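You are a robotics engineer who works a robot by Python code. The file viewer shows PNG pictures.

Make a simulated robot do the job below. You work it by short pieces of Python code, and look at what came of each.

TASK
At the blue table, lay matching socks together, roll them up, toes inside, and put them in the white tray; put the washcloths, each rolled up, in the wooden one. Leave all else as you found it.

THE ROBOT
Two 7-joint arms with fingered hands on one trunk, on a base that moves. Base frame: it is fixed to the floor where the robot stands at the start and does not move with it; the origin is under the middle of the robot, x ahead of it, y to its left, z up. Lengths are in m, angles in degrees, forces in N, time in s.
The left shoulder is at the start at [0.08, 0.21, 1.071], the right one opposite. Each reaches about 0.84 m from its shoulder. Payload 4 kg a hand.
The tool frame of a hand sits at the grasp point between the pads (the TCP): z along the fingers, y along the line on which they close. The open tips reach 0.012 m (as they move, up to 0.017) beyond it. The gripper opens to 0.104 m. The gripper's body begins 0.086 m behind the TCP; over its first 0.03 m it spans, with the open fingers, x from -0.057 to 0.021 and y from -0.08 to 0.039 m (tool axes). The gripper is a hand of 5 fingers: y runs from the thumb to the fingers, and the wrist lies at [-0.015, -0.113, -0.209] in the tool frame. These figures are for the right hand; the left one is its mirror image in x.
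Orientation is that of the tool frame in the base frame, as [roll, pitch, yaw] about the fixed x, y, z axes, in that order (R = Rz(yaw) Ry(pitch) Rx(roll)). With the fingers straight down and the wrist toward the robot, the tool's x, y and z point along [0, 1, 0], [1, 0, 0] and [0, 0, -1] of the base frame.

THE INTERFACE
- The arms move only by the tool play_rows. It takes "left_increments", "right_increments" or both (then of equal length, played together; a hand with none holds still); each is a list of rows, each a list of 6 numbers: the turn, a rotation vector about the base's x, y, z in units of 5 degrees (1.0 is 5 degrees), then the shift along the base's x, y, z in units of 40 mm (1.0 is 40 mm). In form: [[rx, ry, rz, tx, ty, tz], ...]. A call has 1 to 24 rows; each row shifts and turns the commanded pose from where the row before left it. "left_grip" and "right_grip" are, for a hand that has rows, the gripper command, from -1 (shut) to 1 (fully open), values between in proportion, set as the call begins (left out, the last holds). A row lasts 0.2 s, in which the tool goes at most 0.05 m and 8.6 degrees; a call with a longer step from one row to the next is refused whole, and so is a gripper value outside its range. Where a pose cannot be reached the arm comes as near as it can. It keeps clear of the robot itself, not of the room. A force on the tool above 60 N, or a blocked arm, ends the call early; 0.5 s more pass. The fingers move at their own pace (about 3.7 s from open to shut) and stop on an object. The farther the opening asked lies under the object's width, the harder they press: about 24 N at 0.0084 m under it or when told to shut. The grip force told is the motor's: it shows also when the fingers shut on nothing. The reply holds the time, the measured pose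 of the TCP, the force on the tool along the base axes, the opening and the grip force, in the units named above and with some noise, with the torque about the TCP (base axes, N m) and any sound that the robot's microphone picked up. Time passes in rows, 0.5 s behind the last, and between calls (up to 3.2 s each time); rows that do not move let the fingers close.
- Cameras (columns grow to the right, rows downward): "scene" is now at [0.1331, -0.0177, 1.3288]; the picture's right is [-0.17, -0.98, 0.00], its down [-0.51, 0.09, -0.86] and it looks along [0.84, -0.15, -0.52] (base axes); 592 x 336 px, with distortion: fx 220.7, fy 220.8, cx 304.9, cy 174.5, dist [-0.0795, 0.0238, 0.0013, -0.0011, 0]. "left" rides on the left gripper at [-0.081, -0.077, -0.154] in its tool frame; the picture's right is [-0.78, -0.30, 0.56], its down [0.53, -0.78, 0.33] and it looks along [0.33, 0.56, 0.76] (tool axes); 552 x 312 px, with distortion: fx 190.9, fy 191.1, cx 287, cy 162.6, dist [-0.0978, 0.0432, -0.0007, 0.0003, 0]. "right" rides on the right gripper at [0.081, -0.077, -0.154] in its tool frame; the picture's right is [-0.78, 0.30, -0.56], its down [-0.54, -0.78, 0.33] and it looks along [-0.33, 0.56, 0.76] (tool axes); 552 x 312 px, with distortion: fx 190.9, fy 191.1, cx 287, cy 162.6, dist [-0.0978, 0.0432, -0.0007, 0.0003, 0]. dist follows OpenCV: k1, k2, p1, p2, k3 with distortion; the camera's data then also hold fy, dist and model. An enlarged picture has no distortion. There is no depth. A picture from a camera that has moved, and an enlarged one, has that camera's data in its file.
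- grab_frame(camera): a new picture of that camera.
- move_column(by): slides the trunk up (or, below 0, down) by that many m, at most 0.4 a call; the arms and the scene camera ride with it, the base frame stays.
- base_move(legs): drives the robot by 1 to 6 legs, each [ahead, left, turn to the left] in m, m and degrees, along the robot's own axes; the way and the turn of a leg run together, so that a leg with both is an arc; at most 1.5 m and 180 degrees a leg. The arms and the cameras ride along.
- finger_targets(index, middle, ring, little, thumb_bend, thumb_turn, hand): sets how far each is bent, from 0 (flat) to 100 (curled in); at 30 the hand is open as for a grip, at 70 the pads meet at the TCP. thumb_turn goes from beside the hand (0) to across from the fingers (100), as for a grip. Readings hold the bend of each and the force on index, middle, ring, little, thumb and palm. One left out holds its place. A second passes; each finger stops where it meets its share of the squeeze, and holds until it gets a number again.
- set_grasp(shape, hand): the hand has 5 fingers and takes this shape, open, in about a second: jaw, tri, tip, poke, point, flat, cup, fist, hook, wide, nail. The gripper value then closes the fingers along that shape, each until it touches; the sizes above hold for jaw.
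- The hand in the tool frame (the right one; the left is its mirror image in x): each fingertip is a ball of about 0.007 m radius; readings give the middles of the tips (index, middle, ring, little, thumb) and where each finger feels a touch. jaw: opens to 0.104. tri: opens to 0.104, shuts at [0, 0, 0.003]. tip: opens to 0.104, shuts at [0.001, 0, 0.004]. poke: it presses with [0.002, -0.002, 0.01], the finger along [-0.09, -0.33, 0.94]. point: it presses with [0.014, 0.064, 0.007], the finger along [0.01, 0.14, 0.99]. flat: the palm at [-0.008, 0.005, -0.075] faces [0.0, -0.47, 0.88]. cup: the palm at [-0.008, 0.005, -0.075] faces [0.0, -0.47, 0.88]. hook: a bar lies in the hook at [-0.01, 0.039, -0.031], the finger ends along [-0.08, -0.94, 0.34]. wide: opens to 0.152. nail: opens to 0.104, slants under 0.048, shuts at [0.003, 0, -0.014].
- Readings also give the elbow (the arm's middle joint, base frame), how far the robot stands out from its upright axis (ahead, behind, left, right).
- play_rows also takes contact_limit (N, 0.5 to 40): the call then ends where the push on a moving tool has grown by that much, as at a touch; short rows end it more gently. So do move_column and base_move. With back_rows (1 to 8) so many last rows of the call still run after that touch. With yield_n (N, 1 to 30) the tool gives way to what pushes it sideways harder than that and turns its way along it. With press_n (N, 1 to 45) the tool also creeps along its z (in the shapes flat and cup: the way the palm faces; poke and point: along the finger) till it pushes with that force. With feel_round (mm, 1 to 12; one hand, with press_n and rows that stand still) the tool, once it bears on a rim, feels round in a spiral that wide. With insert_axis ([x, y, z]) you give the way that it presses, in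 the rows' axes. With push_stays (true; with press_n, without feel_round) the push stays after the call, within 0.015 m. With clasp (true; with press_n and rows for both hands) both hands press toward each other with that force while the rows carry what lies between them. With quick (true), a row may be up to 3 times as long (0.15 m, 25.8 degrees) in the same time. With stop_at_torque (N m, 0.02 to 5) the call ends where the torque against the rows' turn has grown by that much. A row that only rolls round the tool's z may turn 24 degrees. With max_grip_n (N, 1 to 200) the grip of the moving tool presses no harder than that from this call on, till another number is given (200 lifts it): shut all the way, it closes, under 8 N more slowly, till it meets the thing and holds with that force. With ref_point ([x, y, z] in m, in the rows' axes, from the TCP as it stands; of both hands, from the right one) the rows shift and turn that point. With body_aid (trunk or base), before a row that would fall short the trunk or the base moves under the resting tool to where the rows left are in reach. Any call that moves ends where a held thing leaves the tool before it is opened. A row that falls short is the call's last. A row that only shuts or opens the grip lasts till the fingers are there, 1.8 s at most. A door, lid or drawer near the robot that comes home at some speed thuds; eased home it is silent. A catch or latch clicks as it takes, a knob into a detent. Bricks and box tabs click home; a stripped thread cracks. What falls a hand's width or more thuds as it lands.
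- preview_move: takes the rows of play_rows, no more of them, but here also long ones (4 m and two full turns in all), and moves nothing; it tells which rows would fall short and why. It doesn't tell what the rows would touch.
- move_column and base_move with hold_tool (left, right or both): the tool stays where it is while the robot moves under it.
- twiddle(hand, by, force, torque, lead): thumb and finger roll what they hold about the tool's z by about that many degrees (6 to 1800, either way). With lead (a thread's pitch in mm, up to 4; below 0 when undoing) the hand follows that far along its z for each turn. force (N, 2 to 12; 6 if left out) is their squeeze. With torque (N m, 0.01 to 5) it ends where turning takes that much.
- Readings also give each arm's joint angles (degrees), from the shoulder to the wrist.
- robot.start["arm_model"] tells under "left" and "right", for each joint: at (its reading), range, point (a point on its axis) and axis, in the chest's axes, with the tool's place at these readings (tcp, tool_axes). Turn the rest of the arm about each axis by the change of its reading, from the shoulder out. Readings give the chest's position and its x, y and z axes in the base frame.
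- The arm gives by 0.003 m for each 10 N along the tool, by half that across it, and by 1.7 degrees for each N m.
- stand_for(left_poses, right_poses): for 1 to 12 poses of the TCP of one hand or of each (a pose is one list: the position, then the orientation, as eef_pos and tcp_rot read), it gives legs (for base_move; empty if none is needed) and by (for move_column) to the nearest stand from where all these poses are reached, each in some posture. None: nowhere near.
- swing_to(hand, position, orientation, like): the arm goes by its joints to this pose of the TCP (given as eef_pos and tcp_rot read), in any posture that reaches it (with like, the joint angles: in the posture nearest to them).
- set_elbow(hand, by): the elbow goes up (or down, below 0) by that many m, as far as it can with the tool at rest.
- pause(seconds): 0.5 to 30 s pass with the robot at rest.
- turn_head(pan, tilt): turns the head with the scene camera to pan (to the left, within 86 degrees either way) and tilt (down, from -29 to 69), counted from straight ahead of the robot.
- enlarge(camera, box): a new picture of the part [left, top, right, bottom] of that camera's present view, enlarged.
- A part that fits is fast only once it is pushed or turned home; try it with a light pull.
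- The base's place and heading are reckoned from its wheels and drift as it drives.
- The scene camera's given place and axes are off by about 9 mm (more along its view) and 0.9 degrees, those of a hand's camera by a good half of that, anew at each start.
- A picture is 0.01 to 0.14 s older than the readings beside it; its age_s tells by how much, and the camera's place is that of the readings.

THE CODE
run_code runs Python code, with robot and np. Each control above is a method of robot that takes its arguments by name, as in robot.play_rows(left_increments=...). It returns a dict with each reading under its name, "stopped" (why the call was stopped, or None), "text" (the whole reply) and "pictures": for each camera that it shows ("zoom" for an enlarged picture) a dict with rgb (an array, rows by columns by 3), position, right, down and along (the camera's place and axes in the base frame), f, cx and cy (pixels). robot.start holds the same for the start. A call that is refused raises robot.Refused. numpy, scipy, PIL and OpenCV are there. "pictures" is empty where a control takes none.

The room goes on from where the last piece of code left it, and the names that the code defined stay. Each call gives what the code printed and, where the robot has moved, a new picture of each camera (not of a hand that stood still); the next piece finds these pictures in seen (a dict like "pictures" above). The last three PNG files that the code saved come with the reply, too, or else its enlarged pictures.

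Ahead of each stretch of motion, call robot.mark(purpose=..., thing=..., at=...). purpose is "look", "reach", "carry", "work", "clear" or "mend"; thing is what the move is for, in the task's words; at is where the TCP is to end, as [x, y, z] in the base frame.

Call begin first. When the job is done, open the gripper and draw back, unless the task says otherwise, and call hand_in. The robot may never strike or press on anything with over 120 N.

Request:
begin()

```text
The code runs in /workdir/runs/start0.
clock: 0.0
left_eef_pos: [0.5384, 0.2068, 0.9633]
left_tcp_rot: [-179.9, 0.1, 90.1]
left_wrist_force: [0.0, 0.0, 0.0]
left_moment: [0.0, 0.0, 0.0]
left_gripper_width: 0.1037
left_grip_force: 0.0
left_shape: jaw
left_bend: [30.0, 30.0, 30.0, 30.0, 30.0, 97.0]
left_finger forces: [0.0, 0.1, 0.0, 0.1, 0.1, 0.0]
left_fingertips: [[-0.0059, 0.0582, 0.003], [0.0115, 0.0584, 0.0042], [0.0276, 0.0607, 0.0003], [0.0428, 0.0565, -0.0196], [-0.0003, -0.059, 0.0024]]
left_joint angles: [44.5, 80.2, -57.9, 99.4, 56.5, -96.5, 40.8]
left_elbow: [0.278, 0.428, 1.0091]
right_eef_pos: [0.542, -0.2748, 0.9414]
right_tcp_rot: [180.0, -0.1, 89.9]
right_wrist_force: [0.0, 0.0, 0.0]
right_moment: [0.0, 0.0, 0.0]
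right_gripper_width: 0.1037
right_grip_force: 0.0
right_shape: jaw
right_bend: [30.0, 30.0, 30.0, 30.0, 30.0, 97.0]
right_finger forces: [0.1, 0.0, 0.0, 0.1, 0.0, 0.0]
right_fingertips: [[0.006, 0.0573, 0.0024], [-0.0109, 0.0593, 0.0035], [-0.0275, 0.0595, -0.0004], [-0.042, 0.0573, -0.0193], [-0.0003, -0.0594, 0.002]]
right_joint angles: [49.3, 69.3, -49.9, 98.0, 50.0, -97.5, 25.2]
right_elbow: [0.248, -0.429, 0.953]
trunk travel left (down, up): [-0.446, 0.394]
robot x, y, heading: [0.0016, 0.0051, 0.1]
stands out: [0.62, 0.27, 0.5, 0.5]
chest position: [0.003, -0.0001, 1.0707]
chest axes: [[1.0, 0.0, -0.0028], [0.0, 1.0, 0.0001], [0.0028, -0.0001, 1.0]]
head pan, tilt: [-10.0, 31.0]
at 0 s; pictures: scene, right, left
```

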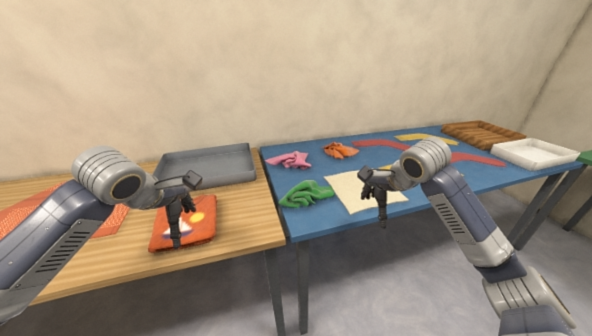

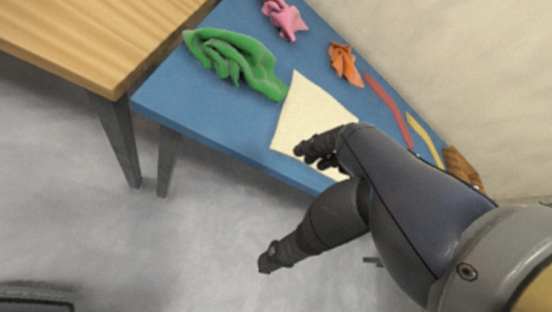

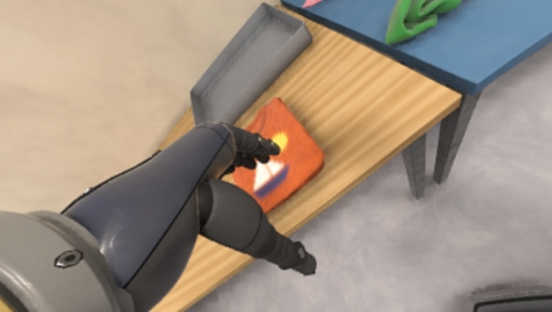

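```python
print(robot.start.keys())
for k,v in robot.start['pictures'].items():
    print(k,{a:(b if a!='rgb' else b.shape) for a,b in v.items()})
print(robot.start['arm_model'])
r=robot.enlarge(camera='scene',box=[250,110,440,230])
r=robot.enlarge(camera='scene',box=[400,100,592,210])
```

```text
dict_keys(['stopped', 'text', 'clock', 'left_eef_pos', 'left_tcp_rot', 'left_wrist_force', 'left_moment', 'left_gripper_width', 'left_grip_force', 'left_shape', 'left_bend', 'left_finger forces', 'left_fingertips', 'left_joint angles', 'left_elbow', 'right_eef_pos', 'right_tcp_rot', 'right_wrist_force', 'right_moment', 'right_gripper_width', 'right_grip_force', 'right_shape', 'right_bend', 'right_finger forces', 'right_fingertips', 'right_joint angles', 'right_elbow', 'trunk travel left (down, up)', 'robot x, y, heading', 'stands out', 'chest position', 'chest axes', 'head pan, tilt', 'pictures', 'arm_model'])
scene {'position': array([ 0.1331, -0.0177,  1.3288]), 'right': array([-1.740e-01, -9.847e-01,  4.000e-04]), 'down': array([-0.5099,  0.0898, -0.8556]), 'along': array([ 0.8425, -0.1491, -0.5177]), 'f': 220.7, 'cx': 304.9, 'cy': 174.5, 'fy': 220.8, 'dist': array([-0.0795,  0.0238,  0.0013, -0.0011,  0.    ]), 'model': 'radial', 'age_s': 0.038, 'rgb': (336, 592, 3)}
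right {'position': array([ 0.4654, -0.1938,  1.0963]), 'right': array([ 0.2966, -0.7772,  0.5549]), 'down': array([-0.7771, -0.5342, -0.3328]), 'along': array([ 0.555 , -0.3326, -0.7625]), 'f': 190.9, 'cx': 287.0, 'cy': 162.6, 'fy': 191.1, 'dist': array([-0.0978,  0.0432, -0.0007,  0.0003,  0.    ]), 'model': 'radial', 'age_s': 0.015, 'rgb': (312, 552, 3)}
left {'position': array([0.4621, 0.1254, 1.1185]), 'right': array([-0.2951, -0.7774, -0.5555]), 'down': array([-0.7797,  0.532 , -0.3303]), 'along': array([ 0.5523,  0.3356, -0.7631]), 'f': 190.9, 'cx': 287.0, 'cy': 162.6, 'fy': 191.1, 'dist': array([-0.0978,  0.0432, -0.0007,  0.0003,  0.    ]), 'model': 'radial', 'age_s': 0.028, 'rgb': (312, 552, 3)}
{'left': {'at': [44.46, 80.2, -57.94, 99.4, 56.5, -96.47, 40.78], 'range': [[-107.0, 107.0], [-66.0, 124.0], [-147.0, 147.0], [2.0, 147.0], [-164.0, 164.0], [-115.0, 115.0], [-172.0, 172.0]], 'point': [[0.0768, 0.2101, 0.0703], [0.077, 0.2101, 0.0003], [0.1403, 0.2723, -0.0149], [0.275, 0.428, -0.0607], [0.3101, 0.3541, -0.0067], [0.4188, 0.2221, 0.1045], [0.4611, 0.2221, 0.0488]], 'axis': [[-0.0028, 0.0001, 1.0], [0.7004, -0.7137, 0.0021], [-0.7038, -0.6902, 0.1683], [0.2712, -0.48, -0.8343], [-0.5328, 0.647, -0.5454], [-0.5187, -0.759, -0.3935], [-0.6043, -0.0001, 0.7968]], 'slides': [False, False, False, False, False, False, False], 'tcp': [0.533, 0.207, -0.1043], 'tool_axes': [[-0.0023, 1.0, -0.0016], [1.0, 0.0023, 0.0031], [0.0031, -0.0015, -1.0]]}, 'right': {'at': [49.3, 69.33, -49.87, 97.95, 49.97, -97.5, 25.22], 'range': [[-107.0, 107.0], [-66.0, 124.0], [-147.0, 147.0], [2.0, 147.0], [-164.0, 164.0], [-115.0, 115.0], [-172.0, 172.0]], 'point': [[0.0768, -0.2099, 0.0703], [0.077, -0.2099, 0.0003], [0.132, -0.2737, -0.0313], [0.2458, -0.4292, -0.1171], [0.2926, -0.3756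, -0.0496], [0.4221, -0.2897, 0.0825], [0.4645, -0.2897, 0.0268]], 'axis': [[0.0028, -0.0001, -1.0], [-0.7581, -0.6521, -0.0021], [0.6112, -0.7093, -0.3512], [-0.3146, -0.6248, 0.7146], [0.6348, 0.4213, 0.6478], [0.3381, -0.9052, 0.2574], [0.606, 0.0001, -0.7955]], 'slides': [False, False, False, False, False, False, False], 'tcp': [0.5367, -0.2746, -0.1261], 'tool_axes': [[0.0011, 1.0, 0.0009], [1.0, -0.0011, 0.0052], [0.0052, 0.0009, -1.0]]}}
at 0 s; pictures: 002_zoom.png, 003_zoom.png
```

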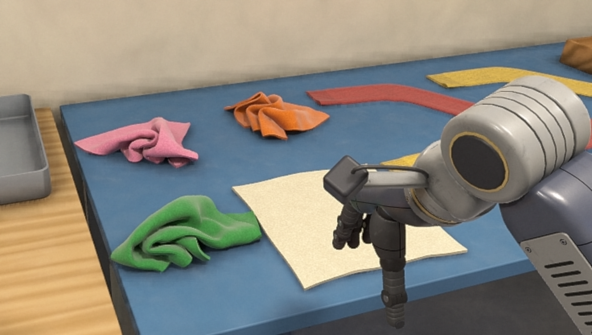

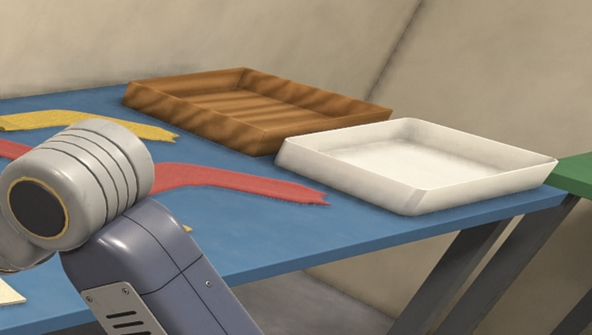

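```python
import cv2
from PIL import Image, ImageDraw
from scipy.spatial.transform import Rotation as Rot
np.set_printoptions(precision=4,suppress=True,linewidth=160)
def ray(c,u,v):
    K=np.array([[c['f'],0,c['cx']],[0,c.get('fy',c['f']),c['cy']],[0,0,1.]])
    d=c.get('dist',None)
    if d is None: d=np.zeros(5)
    p=cv2.undistortPointsIter(np.array([[[u,v]]],float),K,np.array(d,float),None,None,(3,100,1e-9))[0,0]
    r=p[0]*np.array(c['right'])+p[1]*np.array(c['down'])+np.array(c['along'])
    return np.array(c['position']),r/np.linalg.norm(r)
def onz(c,u,v,z):
    o,r=ray(c,u,v); return o+r*(z-o[2])/r[2]
def tri(*obs):
    A=np.zeros((3,3));b=np.zeros(3);rs=[]
    for c,u,v in obs:
        o,r=ray(c,u,v);M=np.eye(3)-np.outer(r,r);A+=M;b+=M@o;rs.append((o,M))
    p=np.linalg.solve(A,b)
    return p,[round(float(np.linalg.norm(M@(p-o))),4) for o,M in rs]
def proj(c,P):
    P=np.atleast_2d(np.array(P,float))-c['position']
    X=np.stack([P@c['right'],P@c['down'],P@c['along']],1)
    x=X[:,0]/X[:,2];y=X[:,1]/X[:,2]
    d=c.get('dist',None)
    if d is None: d=np.zeros(5)
    r2=x*x+y*y;k=1+d[0]*r2+d[1]*r2**2+d[4]*r2**3
    xd=x*k+2*d[2]*x*y+d[3]*(r2+2*x*x);yd=y*k+d[2]*(r2+2*y*y)+2*d[3]*x*y
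    out=np.stack([xd*c['f']+c['cx'],yd*c.get('fy',c['f'])+c['cy']],1)
    out[X[:,2]<0.01]=-1e4
    return out
S=robot.start['pictures']
print(tri((S['scene'],290,238),(S['right'],131,98),(S['left'],474,84)))
print(tri((S['scene'],348,214),(S['right'],271,148)))
print(tri((S['scene'],324,176),(S['right'],295,69)))
for k in S: Image.fromarray(S[k]['rgb']).resize((S[k]['rgb'].shape[1]*2,S[k]['rgb'].shape[0]*2),Image.LANCZOS).save(f's_{k}.png')
```

```text
(array([ 0.6147, -0.0568,  0.8067]), [0.0009, 0.0009, 0.0003])
(array([ 0.683 , -0.2729,  0.8107]), [0.0044, 0.0044])
(array([ 0.9201, -0.2409,  0.8265]), [0.002, 0.002])
at 0 s; pictures: s_scene.png, s_right.png, s_left.png
```

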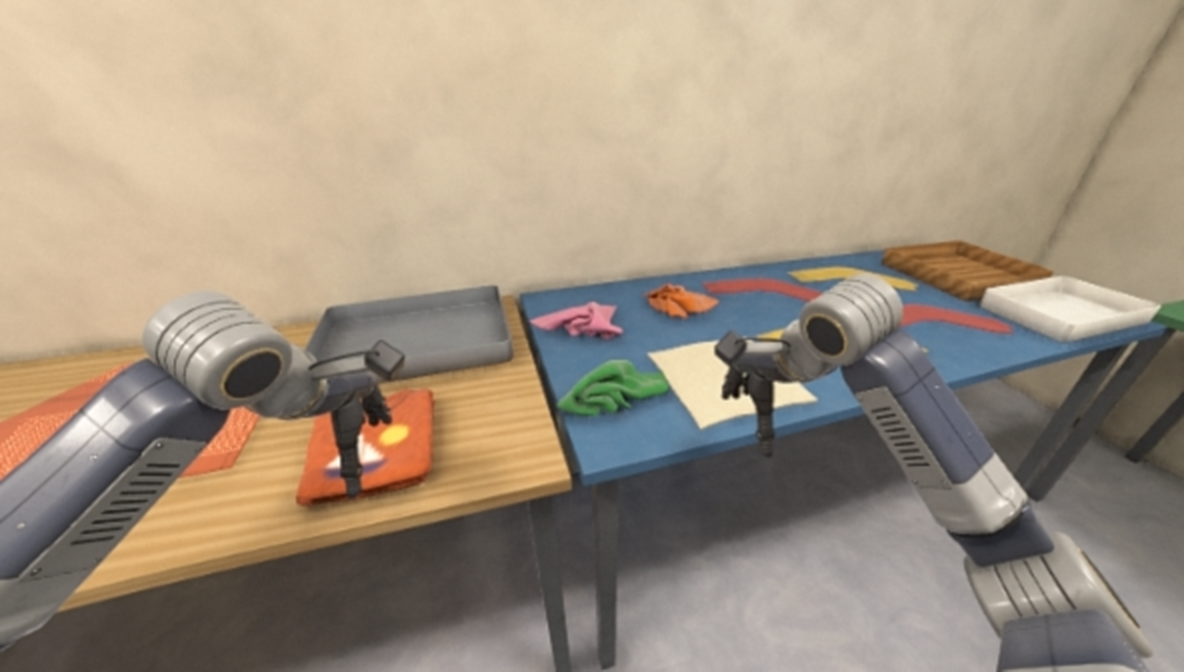

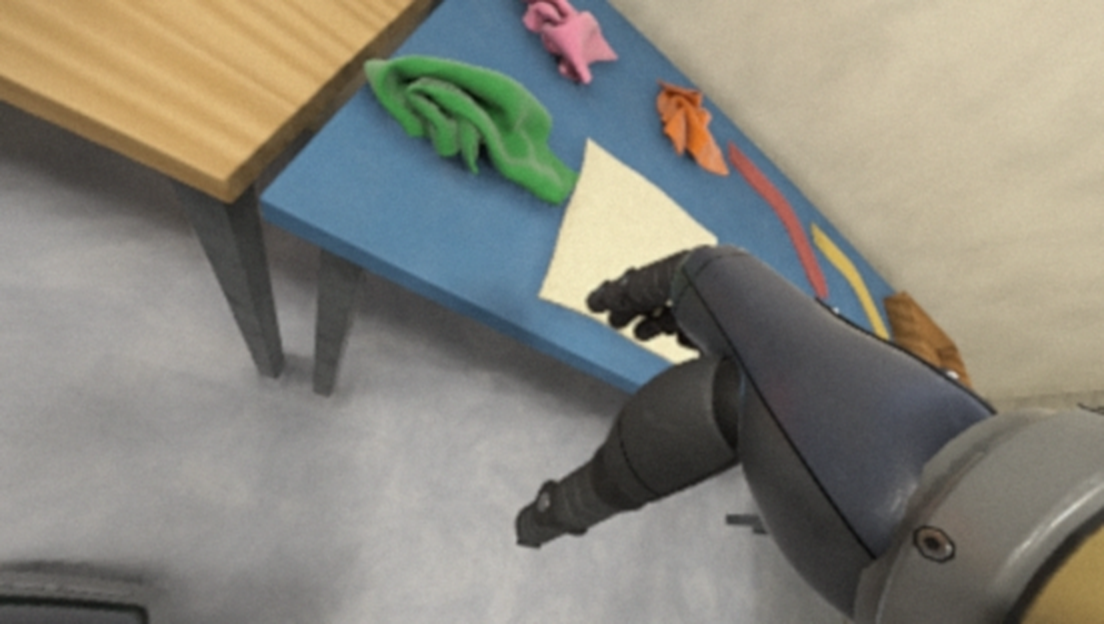

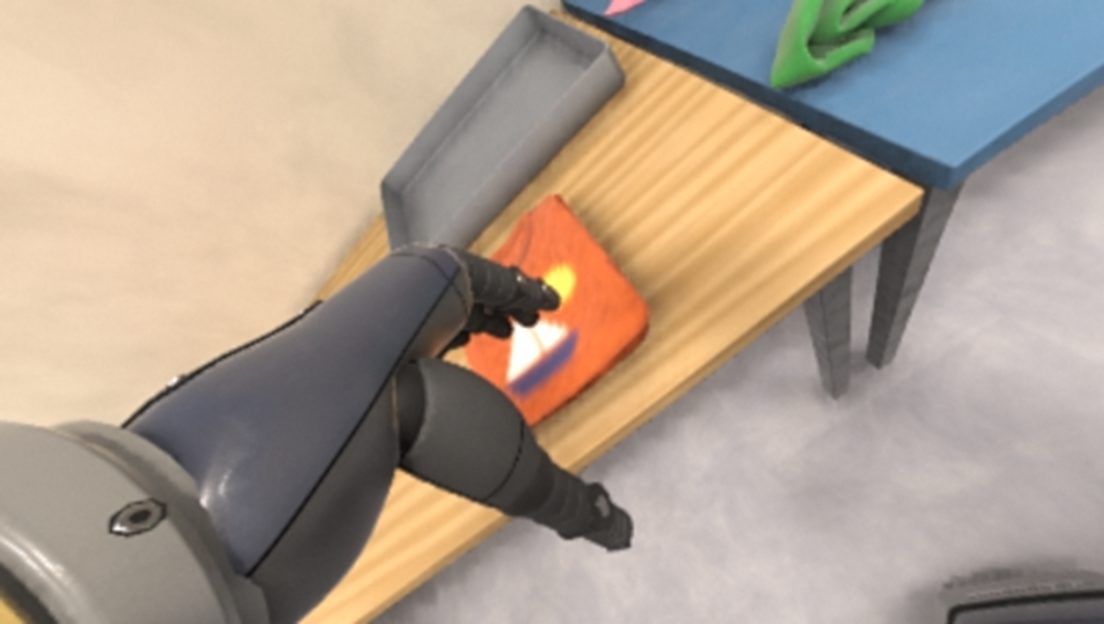

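```python
def ortho(c,z,xr,yr,res=0.002,grid=0.1,name=None,marks=None):
    xs=np.arange(xr[1],xr[0],-res);ys=np.arange(yr[1],yr[0],-res)
    X,Y=np.meshgrid(xs,ys,indexing='ij')
    P=np.stack([X.ravel(),Y.ravel(),np.full(X.size,z)],1)
    uv=proj(c,P).astype(np.float32)
    im=cv2.remap(c['rgb'],uv[:,0].reshape(X.shape),uv[:,1].reshape(X.shape),cv2.INTER_CUBIC)
    im=np.ascontiguousarray(im)
    if grid:
        ov=im.copy()
        for x in np.arange(np.ceil(xr[0]/grid)*grid,xr[1],grid):
            i=int(round((xr[1]-x)/res));cv2.line(ov,(0,i),(im.shape[1],i),(255,255,255),1)
        for y in np.arange(np.ceil(yr[0]/grid)*grid,yr[1],grid):
            j=int(round((yr[1]-y)/res));cv2.line(ov,(j,0),(j,im.shape[0]),(255,255,255),1)
        im=cv2.addWeighted(ov,0.3,im,0.7,0)
        for x in np.arange(np.ceil(xr[0]/grid)*grid,xr[1],grid):
            i=int(round((xr[1]-x)/res));cv2.putText(im,f'{x:.2f}',(2,i-2),0,0.4,(0,0,0),1,cv2.LINE_AA)
        for y in np.arange(np.ceil(yr[0]/grid)*grid,yr[1],grid):
            j=int(round((yr[1]-y)/res));cv2.putText(im,f'{y:.2f}',(j+2,12),0,0.4,(0,0,0),1,cv2.LINE_AA)
    if marks is not None:
        for m in marks:
            cv2.circle(im,(int(round((yr[1]-m[1])/res)),int(round((xr[1]-m[0])/res))),3,(255,0,255),-1)
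    if name: Image.fromarray(im).save(name)
    return im
ortho(S['scene'],0.807,(0.4,1.4),(-2.0,0.2),name='o.png');
```

```text
at 0 s; pictures: o.png
```

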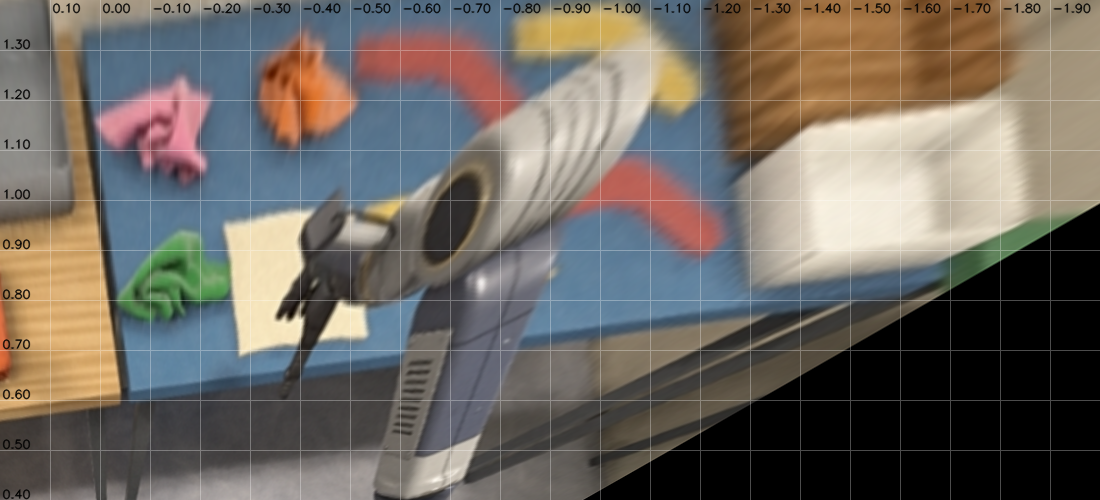

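```python
robot.mark(purpose='look',thing='socks and washcloths on the blue table',at=[0.77,-0.95,1.14])
r=robot.move_column(by=0.2)
r=robot.base_move(legs=[[0.22,-0.72,7.0]])
r=robot.turn_head(pan=0,tilt=48)
print(r['text'])
```

```text
clock: 8.8
left_eef_pos: [0.7692, -0.4411, 1.1635]
left_tcp_rot: [-179.8, 0.1, 96.7]
left_wrist_force: [0.4, -1.0, -0.1]
left_moment: [-0.06, 0.13, 0.1]
left_gripper_width: 0.1037
left_grip_force: 0.1
left_shape: jaw
left_bend: [30.0, 30.0, 30.0, 30.0, 30.0, 97.0]
left_finger forces: [0.0, 0.0, 0.0, 0.0, 0.0, 0.0]
left_fingertips: [[-0.0059, 0.0582, 0.003], [0.0115, 0.0584, 0.0042], [0.0276, 0.0607, 0.0003], [0.0428, 0.0565, -0.0196], [-0.0003, -0.059, 0.0024]]
left_joint angles: [44.5, 80.3, -57.8, 99.3, 56.6, -96.6, 40.7]
left_elbow: [0.485, -0.251, 1.209]
right_eef_pos: [0.8276, -0.9193, 1.1413]
right_tcp_rot: [-179.9, -0.1, 96.5]
right_wrist_force: [-0.3, 2.5, 1.2]
right_moment: [-0.45, 0.21, -0.06]
right_gripper_width: 0.1037
right_grip_force: 0.2
right_shape: jaw
right_bend: [30.0, 30.0, 30.0, 30.0, 30.0, 97.0]
right_finger forces: [0.1, 0.0, 0.1, 0.0, 0.0, 0.0]
right_fingertips: [[0.006, 0.0573, 0.0024], [-0.0109, 0.0593, 0.0035], [-0.0275, 0.0595, -0.0004], [-0.042, 0.0573, -0.0193], [-0.0003, -0.0594, 0.002]]
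right_joint angles: [49.3, 69.4, -49.9, 97.9, 50.1, -97.6, 25.3]
right_elbow: [0.553, -1.106, 1.153]
trunk travel left (down, up): [-0.645, 0.195]
robot x, y, heading: [0.2582, -0.7088, 6.5]
stands out: [0.62, 0.27, 0.5, 0.5]
chest position: [0.261, -0.7079, 1.2703]
chest axes: [[0.9935, 0.1139, -0.0028], [-0.1139, 0.9935, 0.0002], [0.0028, 0.0002, 1.0]]
head pan, tilt: [0.0, 48.0]
at 9 s; pictures: scene, right, left
```

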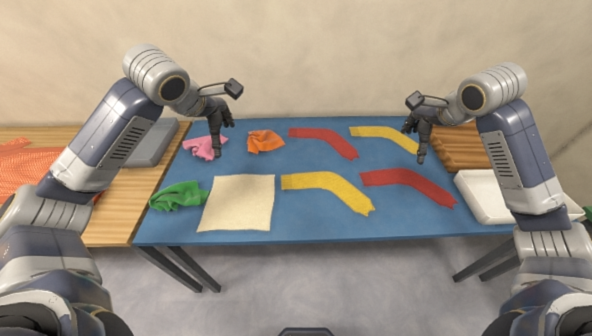

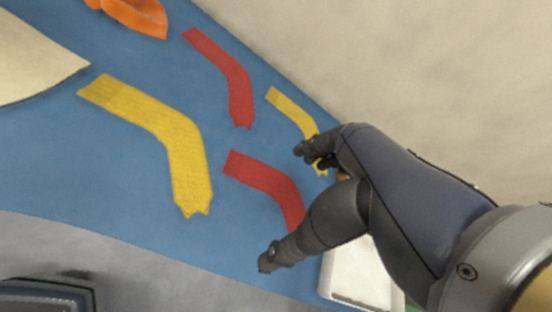

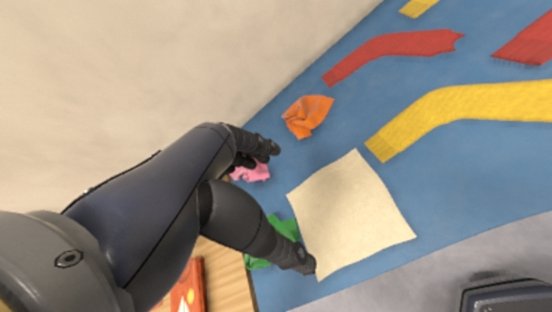

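```python
V1=dict(seen)
Z={}
def zoom(cam,box,name=None):
    r=robot.enlarge(camera=cam,box=list(box));p=r['pictures']['zoom']
    if name: Z[name]=p
    return p
zoom('scene',[140,120,300,240],'a');zoom('scene',[270,115,470,228],'b');zoom('scene',[175,120,295,170],'c')
```

```text
at 9 s; pictures: 008_zoom.png, 009_zoom.png, 010_zoom.png
```

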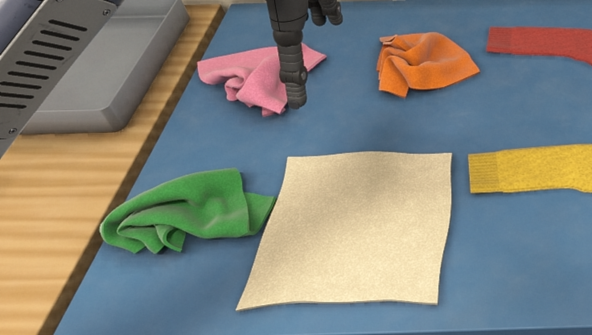

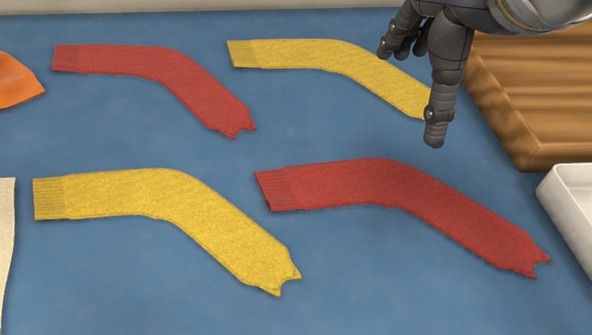

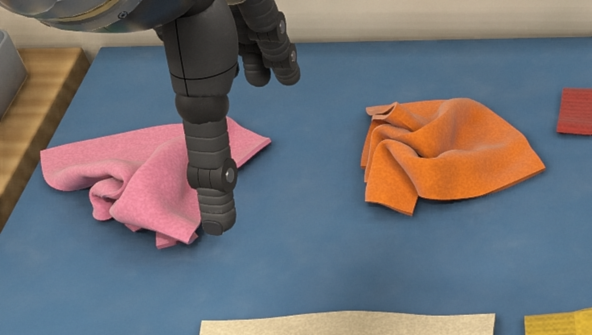

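```python
zoom('scene',[140,172,220,218],'g');zoom('scene',[230,122,300,162],'o');zoom('scene',[172,125,242,165],'p')
```

```text
at 9 s; pictures: 011_zoom.png, 012_zoom.png, 013_zoom.png
```

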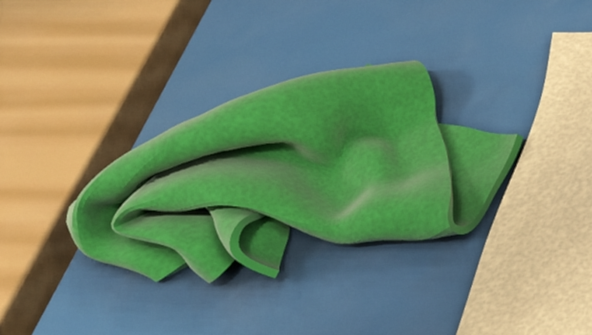

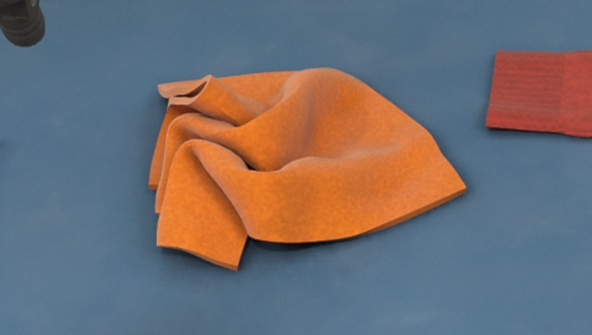

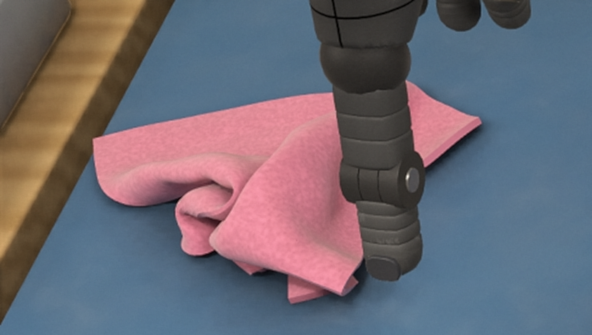

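```python
zoom('left',[215,80,395,182],'l1');zoom('right',[60,10,360,225],'r1');zoom('scene',[400,110,592,240],'t')
```

```text
at 9 s; pictures: 014_zoom.png, 015_zoom.png, 016_zoom.png
```

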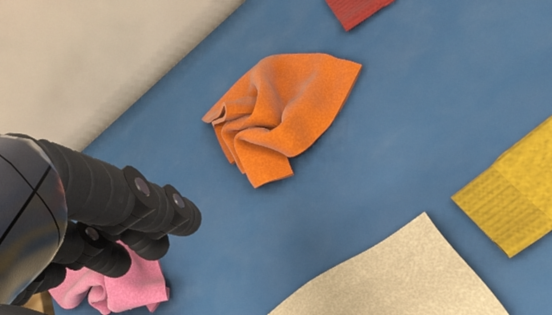

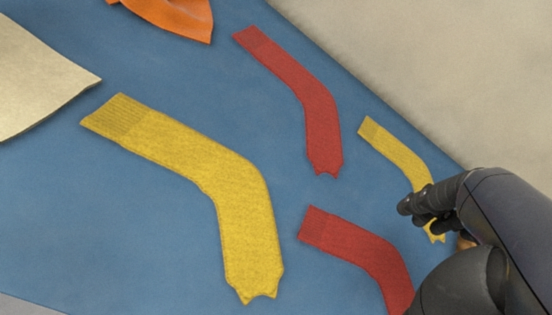

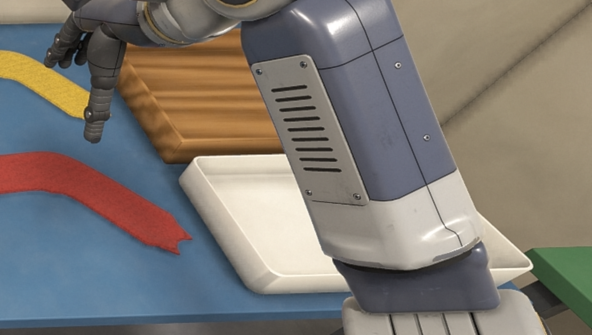

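```python
# yellow near sock: cuff corners, toe tips; red far: cuff ; red near cuff
pairs=[((33,178),(121,93)),((35,219),(80,123)),((279,295),(245,304)),((301,277),(274,296)),((54,44),(252,25)),((51,71),(232,35)),((255,172),(311,205)),((271,211),(297,238)),((227,41),(367,115)),((233,68),(357,131)),((233,138),(317,175)),((256,128),(336,179))]
for a,b in pairs: print(tri((Z['b'],*a),(Z['r1'],*b)))
print('left')
print(tri((Z['a'],452,153),(Z['l1'],425,212)),tri((Z['a'],468,154),(Z['l1'],451,197)),tri((Z['a'],470,193),(Z['l1'],510,257)),tri((Z['o'],466,189),(Z['l1'],362,65)))
ortho(V1['scene'],0.807,(0.5,1.6),(-1.9,0.2),name='o.png');
```

```text
(array([ 0.969 , -0.5277,  0.8214]), [0.0004, 0.0004])
(array([ 0.8941, -0.5443,  0.8236]), [0.0006, 0.0006])
(array([ 0.8104, -0.8698,  0.8224]), [0.0012, 0.0012])
(array([ 0.8423, -0.8995,  0.8201]), [0.0002, 0.0002])
(array([ 1.2948, -0.5047,  0.8192]), [0.0009, 0.0009])
(array([ 1.2257, -0.5099,  0.8172]), [0.0027, 0.0027])
(array([ 1.0251, -0.8522,  0.8134]), [0.001, 0.001])
(array([ 0.9487, -0.8701,  0.8179]), [0.0014, 0.0014])
(array([ 1.351 , -0.8165,  0.8133]), [0.001, 0.001])
(array([ 1.2793, -0.8254,  0.8097]), [0.0025, 0.0025])
(array([ 1.0927, -0.8219,  0.8138]), [0.0017, 0.0017])
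(array([ 1.1123, -0.8573,  0.8205]), [0.0019, 0.0019])
left
(array([ 0.9731, -0.4961,  0.8118]), [0.0038, 0.0038]) (array([ 0.9756, -0.5218,  0.8103]), [0.0029, 0.0029]) (array([ 0.8956, -0.5406,  0.8166]), [0.0026, 0.0026]) (array([ 1.1959, -0.5015,  0.7902]), [0.0017, 0.0017])
at 9 s; pictures: o.png
```

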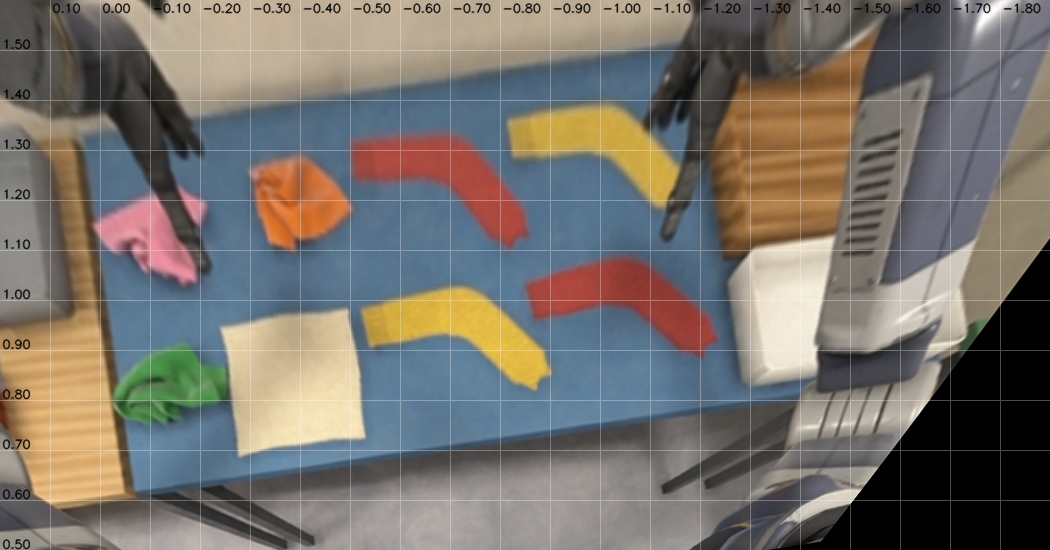

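```python
import time
robot.mark(purpose='look',thing='room between the robot and the blue table',at=[0.83,-0.92,1.14])
t=time.time()
r=robot.turn_head(pan=0,tilt=66)
print(time.time()-t)
print(r['pictures'].keys())
c=robot.grab_frame(camera='scene')['pictures']['scene']
print({a:b for a,b in c.items() if a!='rgb'})
```

```text
1.0274419784545898
dict_keys([])
{'position': array([ 0.3557, -0.6969,  1.4764]), 'right': array([ 0.1143, -0.9935, -0.0001]), 'down': array([-0.9081, -0.1044, -0.4056]), 'along': array([ 0.4029,  0.0465, -0.9141]), 'f': 220.7, 'cx': 304.9, 'cy': 174.5, 'fy': 220.8, 'dist': array([-0.0795,  0.0238,  0.0013, -0.0011,  0.    ]), 'model': 'radial', 'age_s': 0.039}
at 10 s; pictures: scene
```

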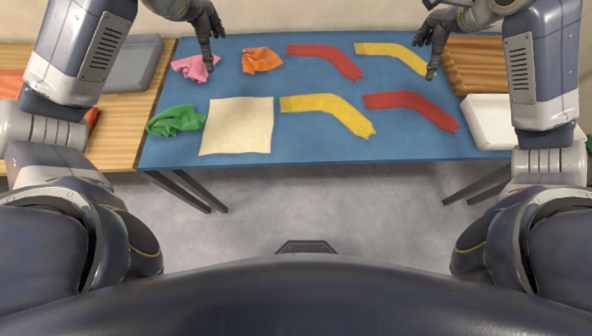

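```python
from scipy.optimize import least_squares
AM=robot.start['arm_model']
V2={'scene':c}
last=r
def fk_chest(hand,q):
    m=AM[hand];R=np.eye(3);t=np.zeros(3);pts=[]
    for i in range(7):
        p=np.array(m['point'][i]);a=np.array(m['axis'][i]);a=a/np.linalg.norm(a)
        pts.append(R@p+t)
        Ri=Rot.from_rotvec(a*np.radians(q[i]-m['at'][i])).as_matrix()
        t=R@(p-Ri@p)+t;R=R@Ri
    return R@np.array(m['tcp'])+t,R@np.array(m['tool_axes']).T,np.array(pts)
def chest(r): return np.array(r['chest position']),np.array(r['chest axes']).T
def fk(hand,q,r):
    p,R,pts=fk_chest(hand,q);c,A=chest(r);return c+A@p,A@R,(A@pts.T).T+c
def RR(rpy): return Rot.from_euler('xyz',rpy,degrees=True).as_matrix()
for h in ['left','right']:
    p,R,pts=fk(h,last[h+'_joint angles'],last)
    print(p,last[h+'_eef_pos'],Rot.from_matrix(R).as_euler('xyz',degrees=True),last[h+'_tcp_rot'])
    print(np.linalg.norm(pts[3]-pts[1]),np.linalg.norm(pts[5]-pts[3]),np.linalg.norm(p-pts[5]))
def ik_chest(hand,p,R,q0=None,w=0.002):
    m=AM[hand];lo,hi=np.array(m['range']).T
    if q0 is None:q0=m['at']
    q0=np.clip(q0,lo+1.1,hi-1.1)
    def f(q):
        pp,Rr,_=fk_chest(hand,q)
        return np.r_[(pp-p)*100,Rot.from_matrix(Rr@R.T).as_rotvec()*30,(q-q0)*w]
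    s=least_squares(f,q0,bounds=(lo+1,hi-1),max_nfev=60)
    pp,Rr,pts=fk_chest(hand,s.x)
    return s.x,np.linalg.norm(pp-p),np.degrees(Rot.from_matrix(Rr@R.T).magnitude()),pts
R0=np.array([[0,1,0],[1,0,0],[0,0,-1.]]).T
def ori(yaw=0,pitch=0,roll=0):
    # yaw: heading of tool y (deg, from +x to the left). pitch>0: hand body leans along tool y (fingertips point back). roll>0: hand body leans to the right of that heading
    return Rot.from_euler('z',yaw,degrees=True).as_matrix()@Rot.from_euler('y',pitch,degrees=True).as_matrix()@Rot.from_euler('x',roll,degrees=True).as_matrix()@R0
for dz in [-0.26,-0.35,-0.45]:
  for x in [0.7,0.75,0.8,0.85]:
    o=[]
    for pit in [0,-15,-30]:
        q,e,a,pts=ik_chest('right',np.array([x,-0.2,dz]),ori(0,pit));o.append((round(e,3),round(a,1)))
    print(dz,x,o)
```

```text
[ 0.7665 -0.4406  1.1654] [0.7692, -0.441, 1.1635] [-179.9736    0.0755   96.7518] [-179.8, 0.1, 96.7]
0.3006783776628804 0.3006114723080012 0.23846885440285792
[ 0.8248 -0.9195  1.1426] [0.8276, -0.9192, 1.1413] [-179.9851   -0.099    96.4462] [-179.9, -0.1, 96.5]
0.30061438431077925 0.3006370287664229 0.2384862425404546
-0.26 0.7 [(np.float64(0.0), np.float64(0.0)), (np.float64(0.0), np.float64(0.0)), (np.float64(0.0), np.float64(0.0))]
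-0.26 0.75 [(np.float64(0.0), np.float64(0.0)), (np.float64(0.0), np.float64(0.0)), (np.float64(0.0), np.float64(0.0))]
-0.26 0.8 [(np.float64(0.009), np.float64(1.1)), (np.float64(0.0), np.float64(0.0)), (np.float64(0.0), np.float64(0.0))]
-0.26 0.85 [(np.float64(0.045), np.float64(5.3)), (np.float64(0.014), np.float64(1.2)), (np.float64(0.0), np.float64(0.0))]
-0.35 0.7 [(np.float64(0.0), np.float64(0.0)), (np.float64(0.0), np.float64(0.0)), (np.float64(0.0), np.float64(0.0))]
-0.35 0.75 [(np.float64(0.0), np.float64(0.0)), (np.float64(0.0), np.float64(0.0)), (np.float64(0.0), np.float64(0.0))]
-0.35 0.8 [(np.float64(0.02), np.float64(2.2)), (np.float64(0.0), np.float64(0.0)), (np.float64(0.0), np.float64(0.0))]
-0.35 0.85 [(np.float64(0.058), np.float64(5.9)), (np.float64(0.031), np.float64(2.2)), (np.float64(0.014), np.float64(0.4))]
-0.45 0.7 [(np.float64(0.0), np.float64(0.0)), (np.float64(0.0), np.float64(0.0)), (np.float64(0.0), np.float64(0.0))]
-0.45 0.75 [(np.float64(0.009), np.float64(0.8)), (np.float64(0.0), np.float64(0.0)), (np.float64(0.0), np.float64(0.0))]
-0.45 0.8 [(np.float64(0.047), np.float64(4.0)), (np.float64(0.024), np.float64(1.2)), (np.float64(0.015), np.float64(0.2))]
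-0.45 0.85 [(np.float64(0.086), np.float64(7.0)), (np.float64(0.066), np.float64(3.1)), (np.float64(0.058), np.float64(0.6))]
at 10 s; pictures: none, as the robot has not moved
```

```python
def pose(r,h): return np.array(r[h+'_eef_pos']),RR(r[h+'_tcp_rot'])
def tips(r,h):
    p,R=pose(r,h);return p+np.array(r[h+'_fingertips'])@R.T
def show(c,pts=None,name='v.png',scale=1,rad=None,grid=0):
    im=c['rgb']
    if scale!=1: im=cv2.resize(im,None,fx=scale,fy=scale,interpolation=cv2.INTER_CUBIC)
    im=np.ascontiguousarray(im).copy()
    if pts is not None:
        pts=np.atleast_2d(pts)
        for P,(u,v) in zip(pts,proj(c,pts)):
            d=(P-c['position'])@c['along']
            rr=2 if rad is None else max(1,int(round(rad/d*c['f']*scale)))
            cv2.circle(im,(int(round((u+.5)*scale-.5)),int(round((v+.5)*scale-.5))),rr,(255,0,255),1,cv2.LINE_AA)
    if name: Image.fromarray(im).save(name)
    return im
za=zoom('scene',[165,20,265,77]);zb=zoom('scene',[385,28,485,85])
print({a:b for a,b in za.items() if a!='rgb'})
show(za,tips(last,'left'),'v1.png',rad=0.007);show(zb,tips(last,'right'),'v2.png',rad=0.007);
```

```text
{'position': array([ 0.3557, -0.6969,  1.4764]), 'right': array([ 0.1143, -0.9935, -0.0001]), 'down': array([-0.9081, -0.1044, -0.4056]), 'along': array([ 0.4029,  0.0465, -0.9141]), 'f': 1142.6, 'cx': 784.0, 'cy': 848.7, 'age_s': 0.039}
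at 10 s; pictures: v1.png, v2.png
```

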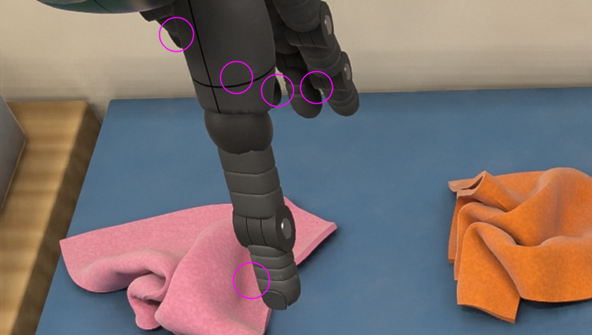

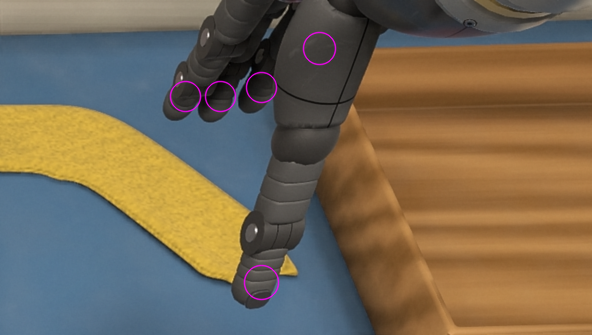

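```python
CAL=[]  # sets of pictures taken at one base place
A={}
A['s1']=zoom('scene',[275,30,465,145]);A['s2']=zoom('scene',[190,35,380,160])
A['r']=zoom('right',[60,10,360,225]);A['l']=zoom('left',[270,0,552,290])
zl=zoom('left',[215,120,335,290]);zr=zoom('right',[240,120,360,290])
show(zl,tips(last,'left'),'v1.png',rad=0.007,scale=2);show(zr,tips(last,'right'),'v2.png',rad=0.007,scale=2);
print(zl['rgb'].shape,A['l']['rgb'].shape,A['s2']['rgb'].shape)
```

```text
(315, 552, 3) (315, 552, 3) (335, 592, 3)
at 10 s; pictures: v1.png, v2.png
```

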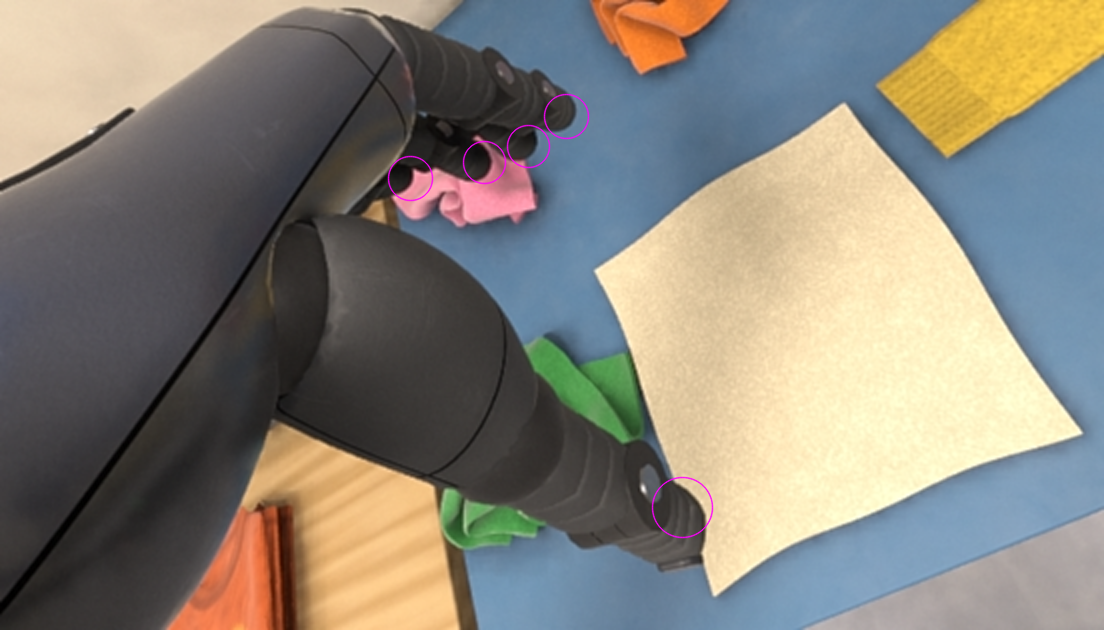

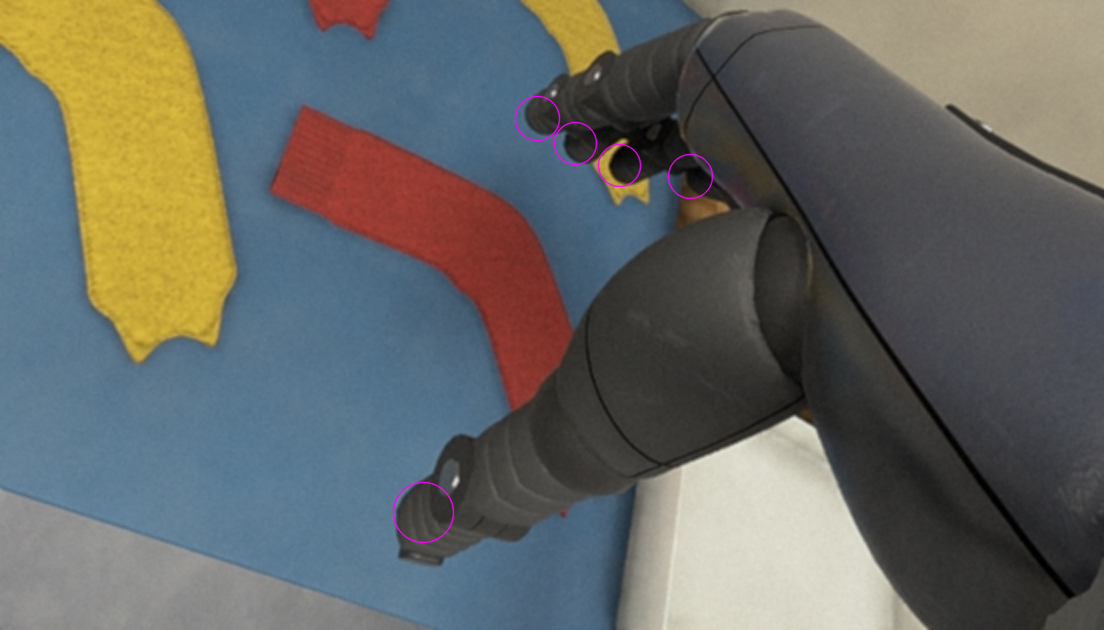

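```python
from scipy.spatial import cKDTree
import scipy.ndimage as ndi
CORR={'scene':np.zeros(6),'left':np.zeros(6),'right':np.zeros(6)}
def fix(c,cam,x=None):
    x=CORR[cam] if x is None else x
    M=np.stack([c['right'],c['down'],c['along']],1).astype(float)
    U_,_,Vt=np.linalg.svd(M);M=U_@Vt
    M2=M@Rot.from_rotvec(x[:3]).as_matrix()
    d=dict(c);d['position']=np.array(c['position'])+M@x[3:];d['right'],d['down'],d['along']=M2.T
    return d
def norm_pts(c,uv):
    K=np.array([[c['f'],0,c['cx']],[0,c.get('fy',c['f']),c['cy']],[0,0,1.]])
    d=c.get('dist',None)
    if d is None:d=np.zeros(5)
    return cv2.undistortPointsIter(np.array(uv,float).reshape(-1,1,2),K,np.array(d,float),None,None,(3,50,1e-9))[:,0]
def plane_n(c,n,z):
    r=n[:,:1]*c['right']+n[:,1:]*c['down']+c['along']
    return c['position']+r*((z-c['position'][2])/r[:,2:])
def plane(c,uv,z): return plane_n(c,norm_pts(c,uv),z)
def masks(rgb):
    h=cv2.cvtColor(cv2.GaussianBlur(rgb,(0,0),0.7),cv2.COLOR_RGB2HSV).astype(int);H,Sx,Vv=h[...,0],h[...,1],h[...,2]
    return dict(blue=(H>95)&(H<115)&(Sx>60)&(Vv>50),red=((H<6)|(H>172))&(Sx>125)&(Vv>80),yellow=(H>19)&(H<30)&(Sx>140)&(Vv>120),
                cream=(H>12)&(H<32)&(Sx<95)&(Sx>15)&(Vv>165),orange=(H>=6)&(H<18)&(Sx>140)&(Vv>130),green=(H>45)&(H<80)&(Sx>80)&(Vv>40),pink=((H>158)|(H<2))&(Sx>50)&(Sx<=135)&(Vv>110))
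def edges(c,keys=('red','yellow'),amin=150):
    m=masks(c['rgb']);out=[]
    f=cv2.GaussianBlur(c['rgb'].astype(np.float32),(0,0),0.7);g=f[...,0]-f[...,2]
    for k in keys:
        mm=ndi.binary_fill_holes(ndi.binary_opening(m[k],iterations=1))
        cs,_=cv2.findContours(mm.astype(np.uint8),cv2.RETR_EXTERNAL,cv2.CHAIN_APPROX_NONE)
        for cc in cs:
            if cv2.contourArea(cc)<amin: continue
            p=cc[:,0].astype(float);ps=ndi.gaussian_filter1d(p,2,axis=0,mode='wrap')
            t=np.roll(ps,-1,0)-np.roll(ps,1,0);t/=np.linalg.norm(t,axis=1,keepdims=True)+1e-9
            n=np.stack([-t[:,1],t[:,0]],1)
            s=np.linspace(-3,5,33);Q=ps[:,None]+n[:,None]*s[None,:,None]
            v=ndi.map_coordinates(g,[Q[...,1],Q[...,0]],order=1,mode='nearest')
            b=ndi.map_coordinates(m['blue'].astype(float),[Q[:,-1,1],Q[:,-1,0]],order=0)>0
            for i in np.where(b)[0]:
                mid=(v[i,0]+v[i,-1])/2;j=np.argmax(v[i]<mid)
                if j>0: out.append(ps[i]+n[i]*(s[j-1]+(s[j]-s[j-1])*(v[i,j-1]-mid)/(v[i,j-1]-v[i,j])))
    return np.array(out)
SET1=[('scene',A['s1']),('scene',A['s2']),('scene',Z['b']),('right',A['r']),('left',A['l']),('right',zr),('left',Z['l1'])]
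TIPOBS=[('scene',za,tips(last,'left')[0],(345,102)),('scene',za,tips(last,'left')[1],(306,104)),('scene',zb,tips(last,'right')[0],(178,107)),('scene',zb,tips(last,'right')[1],(213,108)),('scene',zb,tips(last,'right')[2],(252,99)),
 ('left',zl,tips(last,'left')[0],(278.5,55)),('left',zl,tips(last,'left')[1],(259,71)),('left',zl,tips(last,'left')[2],(236,80.5)),('right',zr,tips(last,'right')[0],(271.5,58)),('right',zr,tips(last,'right')[1],(291,72.5)),('right',zr,tips(last,'right')[2],(313,82))]
def calib(SETS,TIPOBS,zprior=(0.815,0.02),keys=('red','yellow')):
    E=[[(cam,c,norm_pts(c,edges(c,keys))) for cam,c in st] for st in SETS]
    cams=['scene','left','right'];x=np.r_[CORR['scene'],CORR['left'],CORR['right'],zprior[0]]
    def cf(c,cam,x): i=cams.index(cam);return fix(c,cam,x[6*i:6*i+6])
    for it,thr in enumerate([0.03,0.02,0.012,0.008,0.006,0.004,0.004]):
        prs=[]
        for si,st in enumerate(E):
            P=[plane_n(cf(c,cam,x),n,x[18])[:,:2] for cam,c,n in st]
            for i in range(len(st)):
                for j in range(len(st)):
                    if i==j or np.allclose(st[i][1]['position'],st[j][1]['position'],atol=0.002):continue
                    T=cKDTree(P[j]);ii=np.arange(0,len(P[i]),5);d,jj=T.query(P[i][ii]);ok=d<thr;ii,jj=ii[ok],jj[ok]
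                    if len(ii)<10:continue
                    _,nb=T.query(P[j][jj],k=7);D=P[j][nb]-P[j][nb].mean(1,keepdims=True)
                    w,v=np.linalg.eigh(np.einsum('nki,nkj->nij',D,D));prs.append((si,i,j,ii,jj,v[:,:,0]))
        def f(x):
            P=[[plane_n(cf(c,cam,x),n,x[18])[:,:2] for cam,c,n in st] for st in E]
            r=[((P[s][i][ii]-P[s][j][jj])*n).sum(1)/0.002/5 for s,i,j,ii,jj,n in prs]
            for cam,c,p,uv in TIPOBS:
                cc=cf(c,cam,x);r.append((proj(cc,p)[0]-uv)*((p-cc['position'])@cc['along'])/c['f']/0.001)
            for i,s in enumerate([1,0.6,0.6]): r.append(x[6*i:6*i+3]/np.radians(0.6*s));r.append(x[6*i+3:6*i+6]/(0.006*s))
            r.append([(x[18]-zprior[0])/zprior[1]])
            return np.concatenate(r)
        s=least_squares(f,x,loss='soft_l1',x_scale=0.01);x=s.x
    rr=f(x);n=sum(len(p[3]) for p in prs)
    print('edge rms mm',np.sqrt(np.mean(rr[:n]**2))*10,'n',n,'tips mm',rr[n:n+2*len(TIPOBS)].round(1),'z',x[18])
    for i,cam in enumerate(cams): CORR[cam]=x[6*i:6*i+6];print(cam,np.degrees(x[6*i:6*i+3]),x[6*i+3:6*i+6])
    return x[18]
zs=calib([SET1],TIPOBS)
ims=[ortho(fix(c,cam),zs,(0.7,1.45),(-1.3,-0.2),res=0.002) for cam,c in [SET1[0],SET1[3],SET1[4]]]
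Image.fromarray(np.hstack(ims)).save('o.png')
```

```text
edge rms mm 0.45226150156530537 n 6580 tips mm [-1.2  0.2 -0.7  0.4  0.4  0.4  0.  -0.3  0.4 -0.  -0.3  0.5  0.1  0.1  0.6 -0.5  0.5  0.4  0.1 -1.  -0.   0.1] z 0.8081974295475511
scene [-0.021  -0.2657 -0.0915] [-0.002   0.0041 -0.0161]
left [-0.0635 -0.3473  0.4121] [0.0038 0.0009 0.005 ]
right [ 0.2006  0.0421 -0.1597] [-0.0026  0.0011 -0.0001]
at 10 s; pictures: o.png
```

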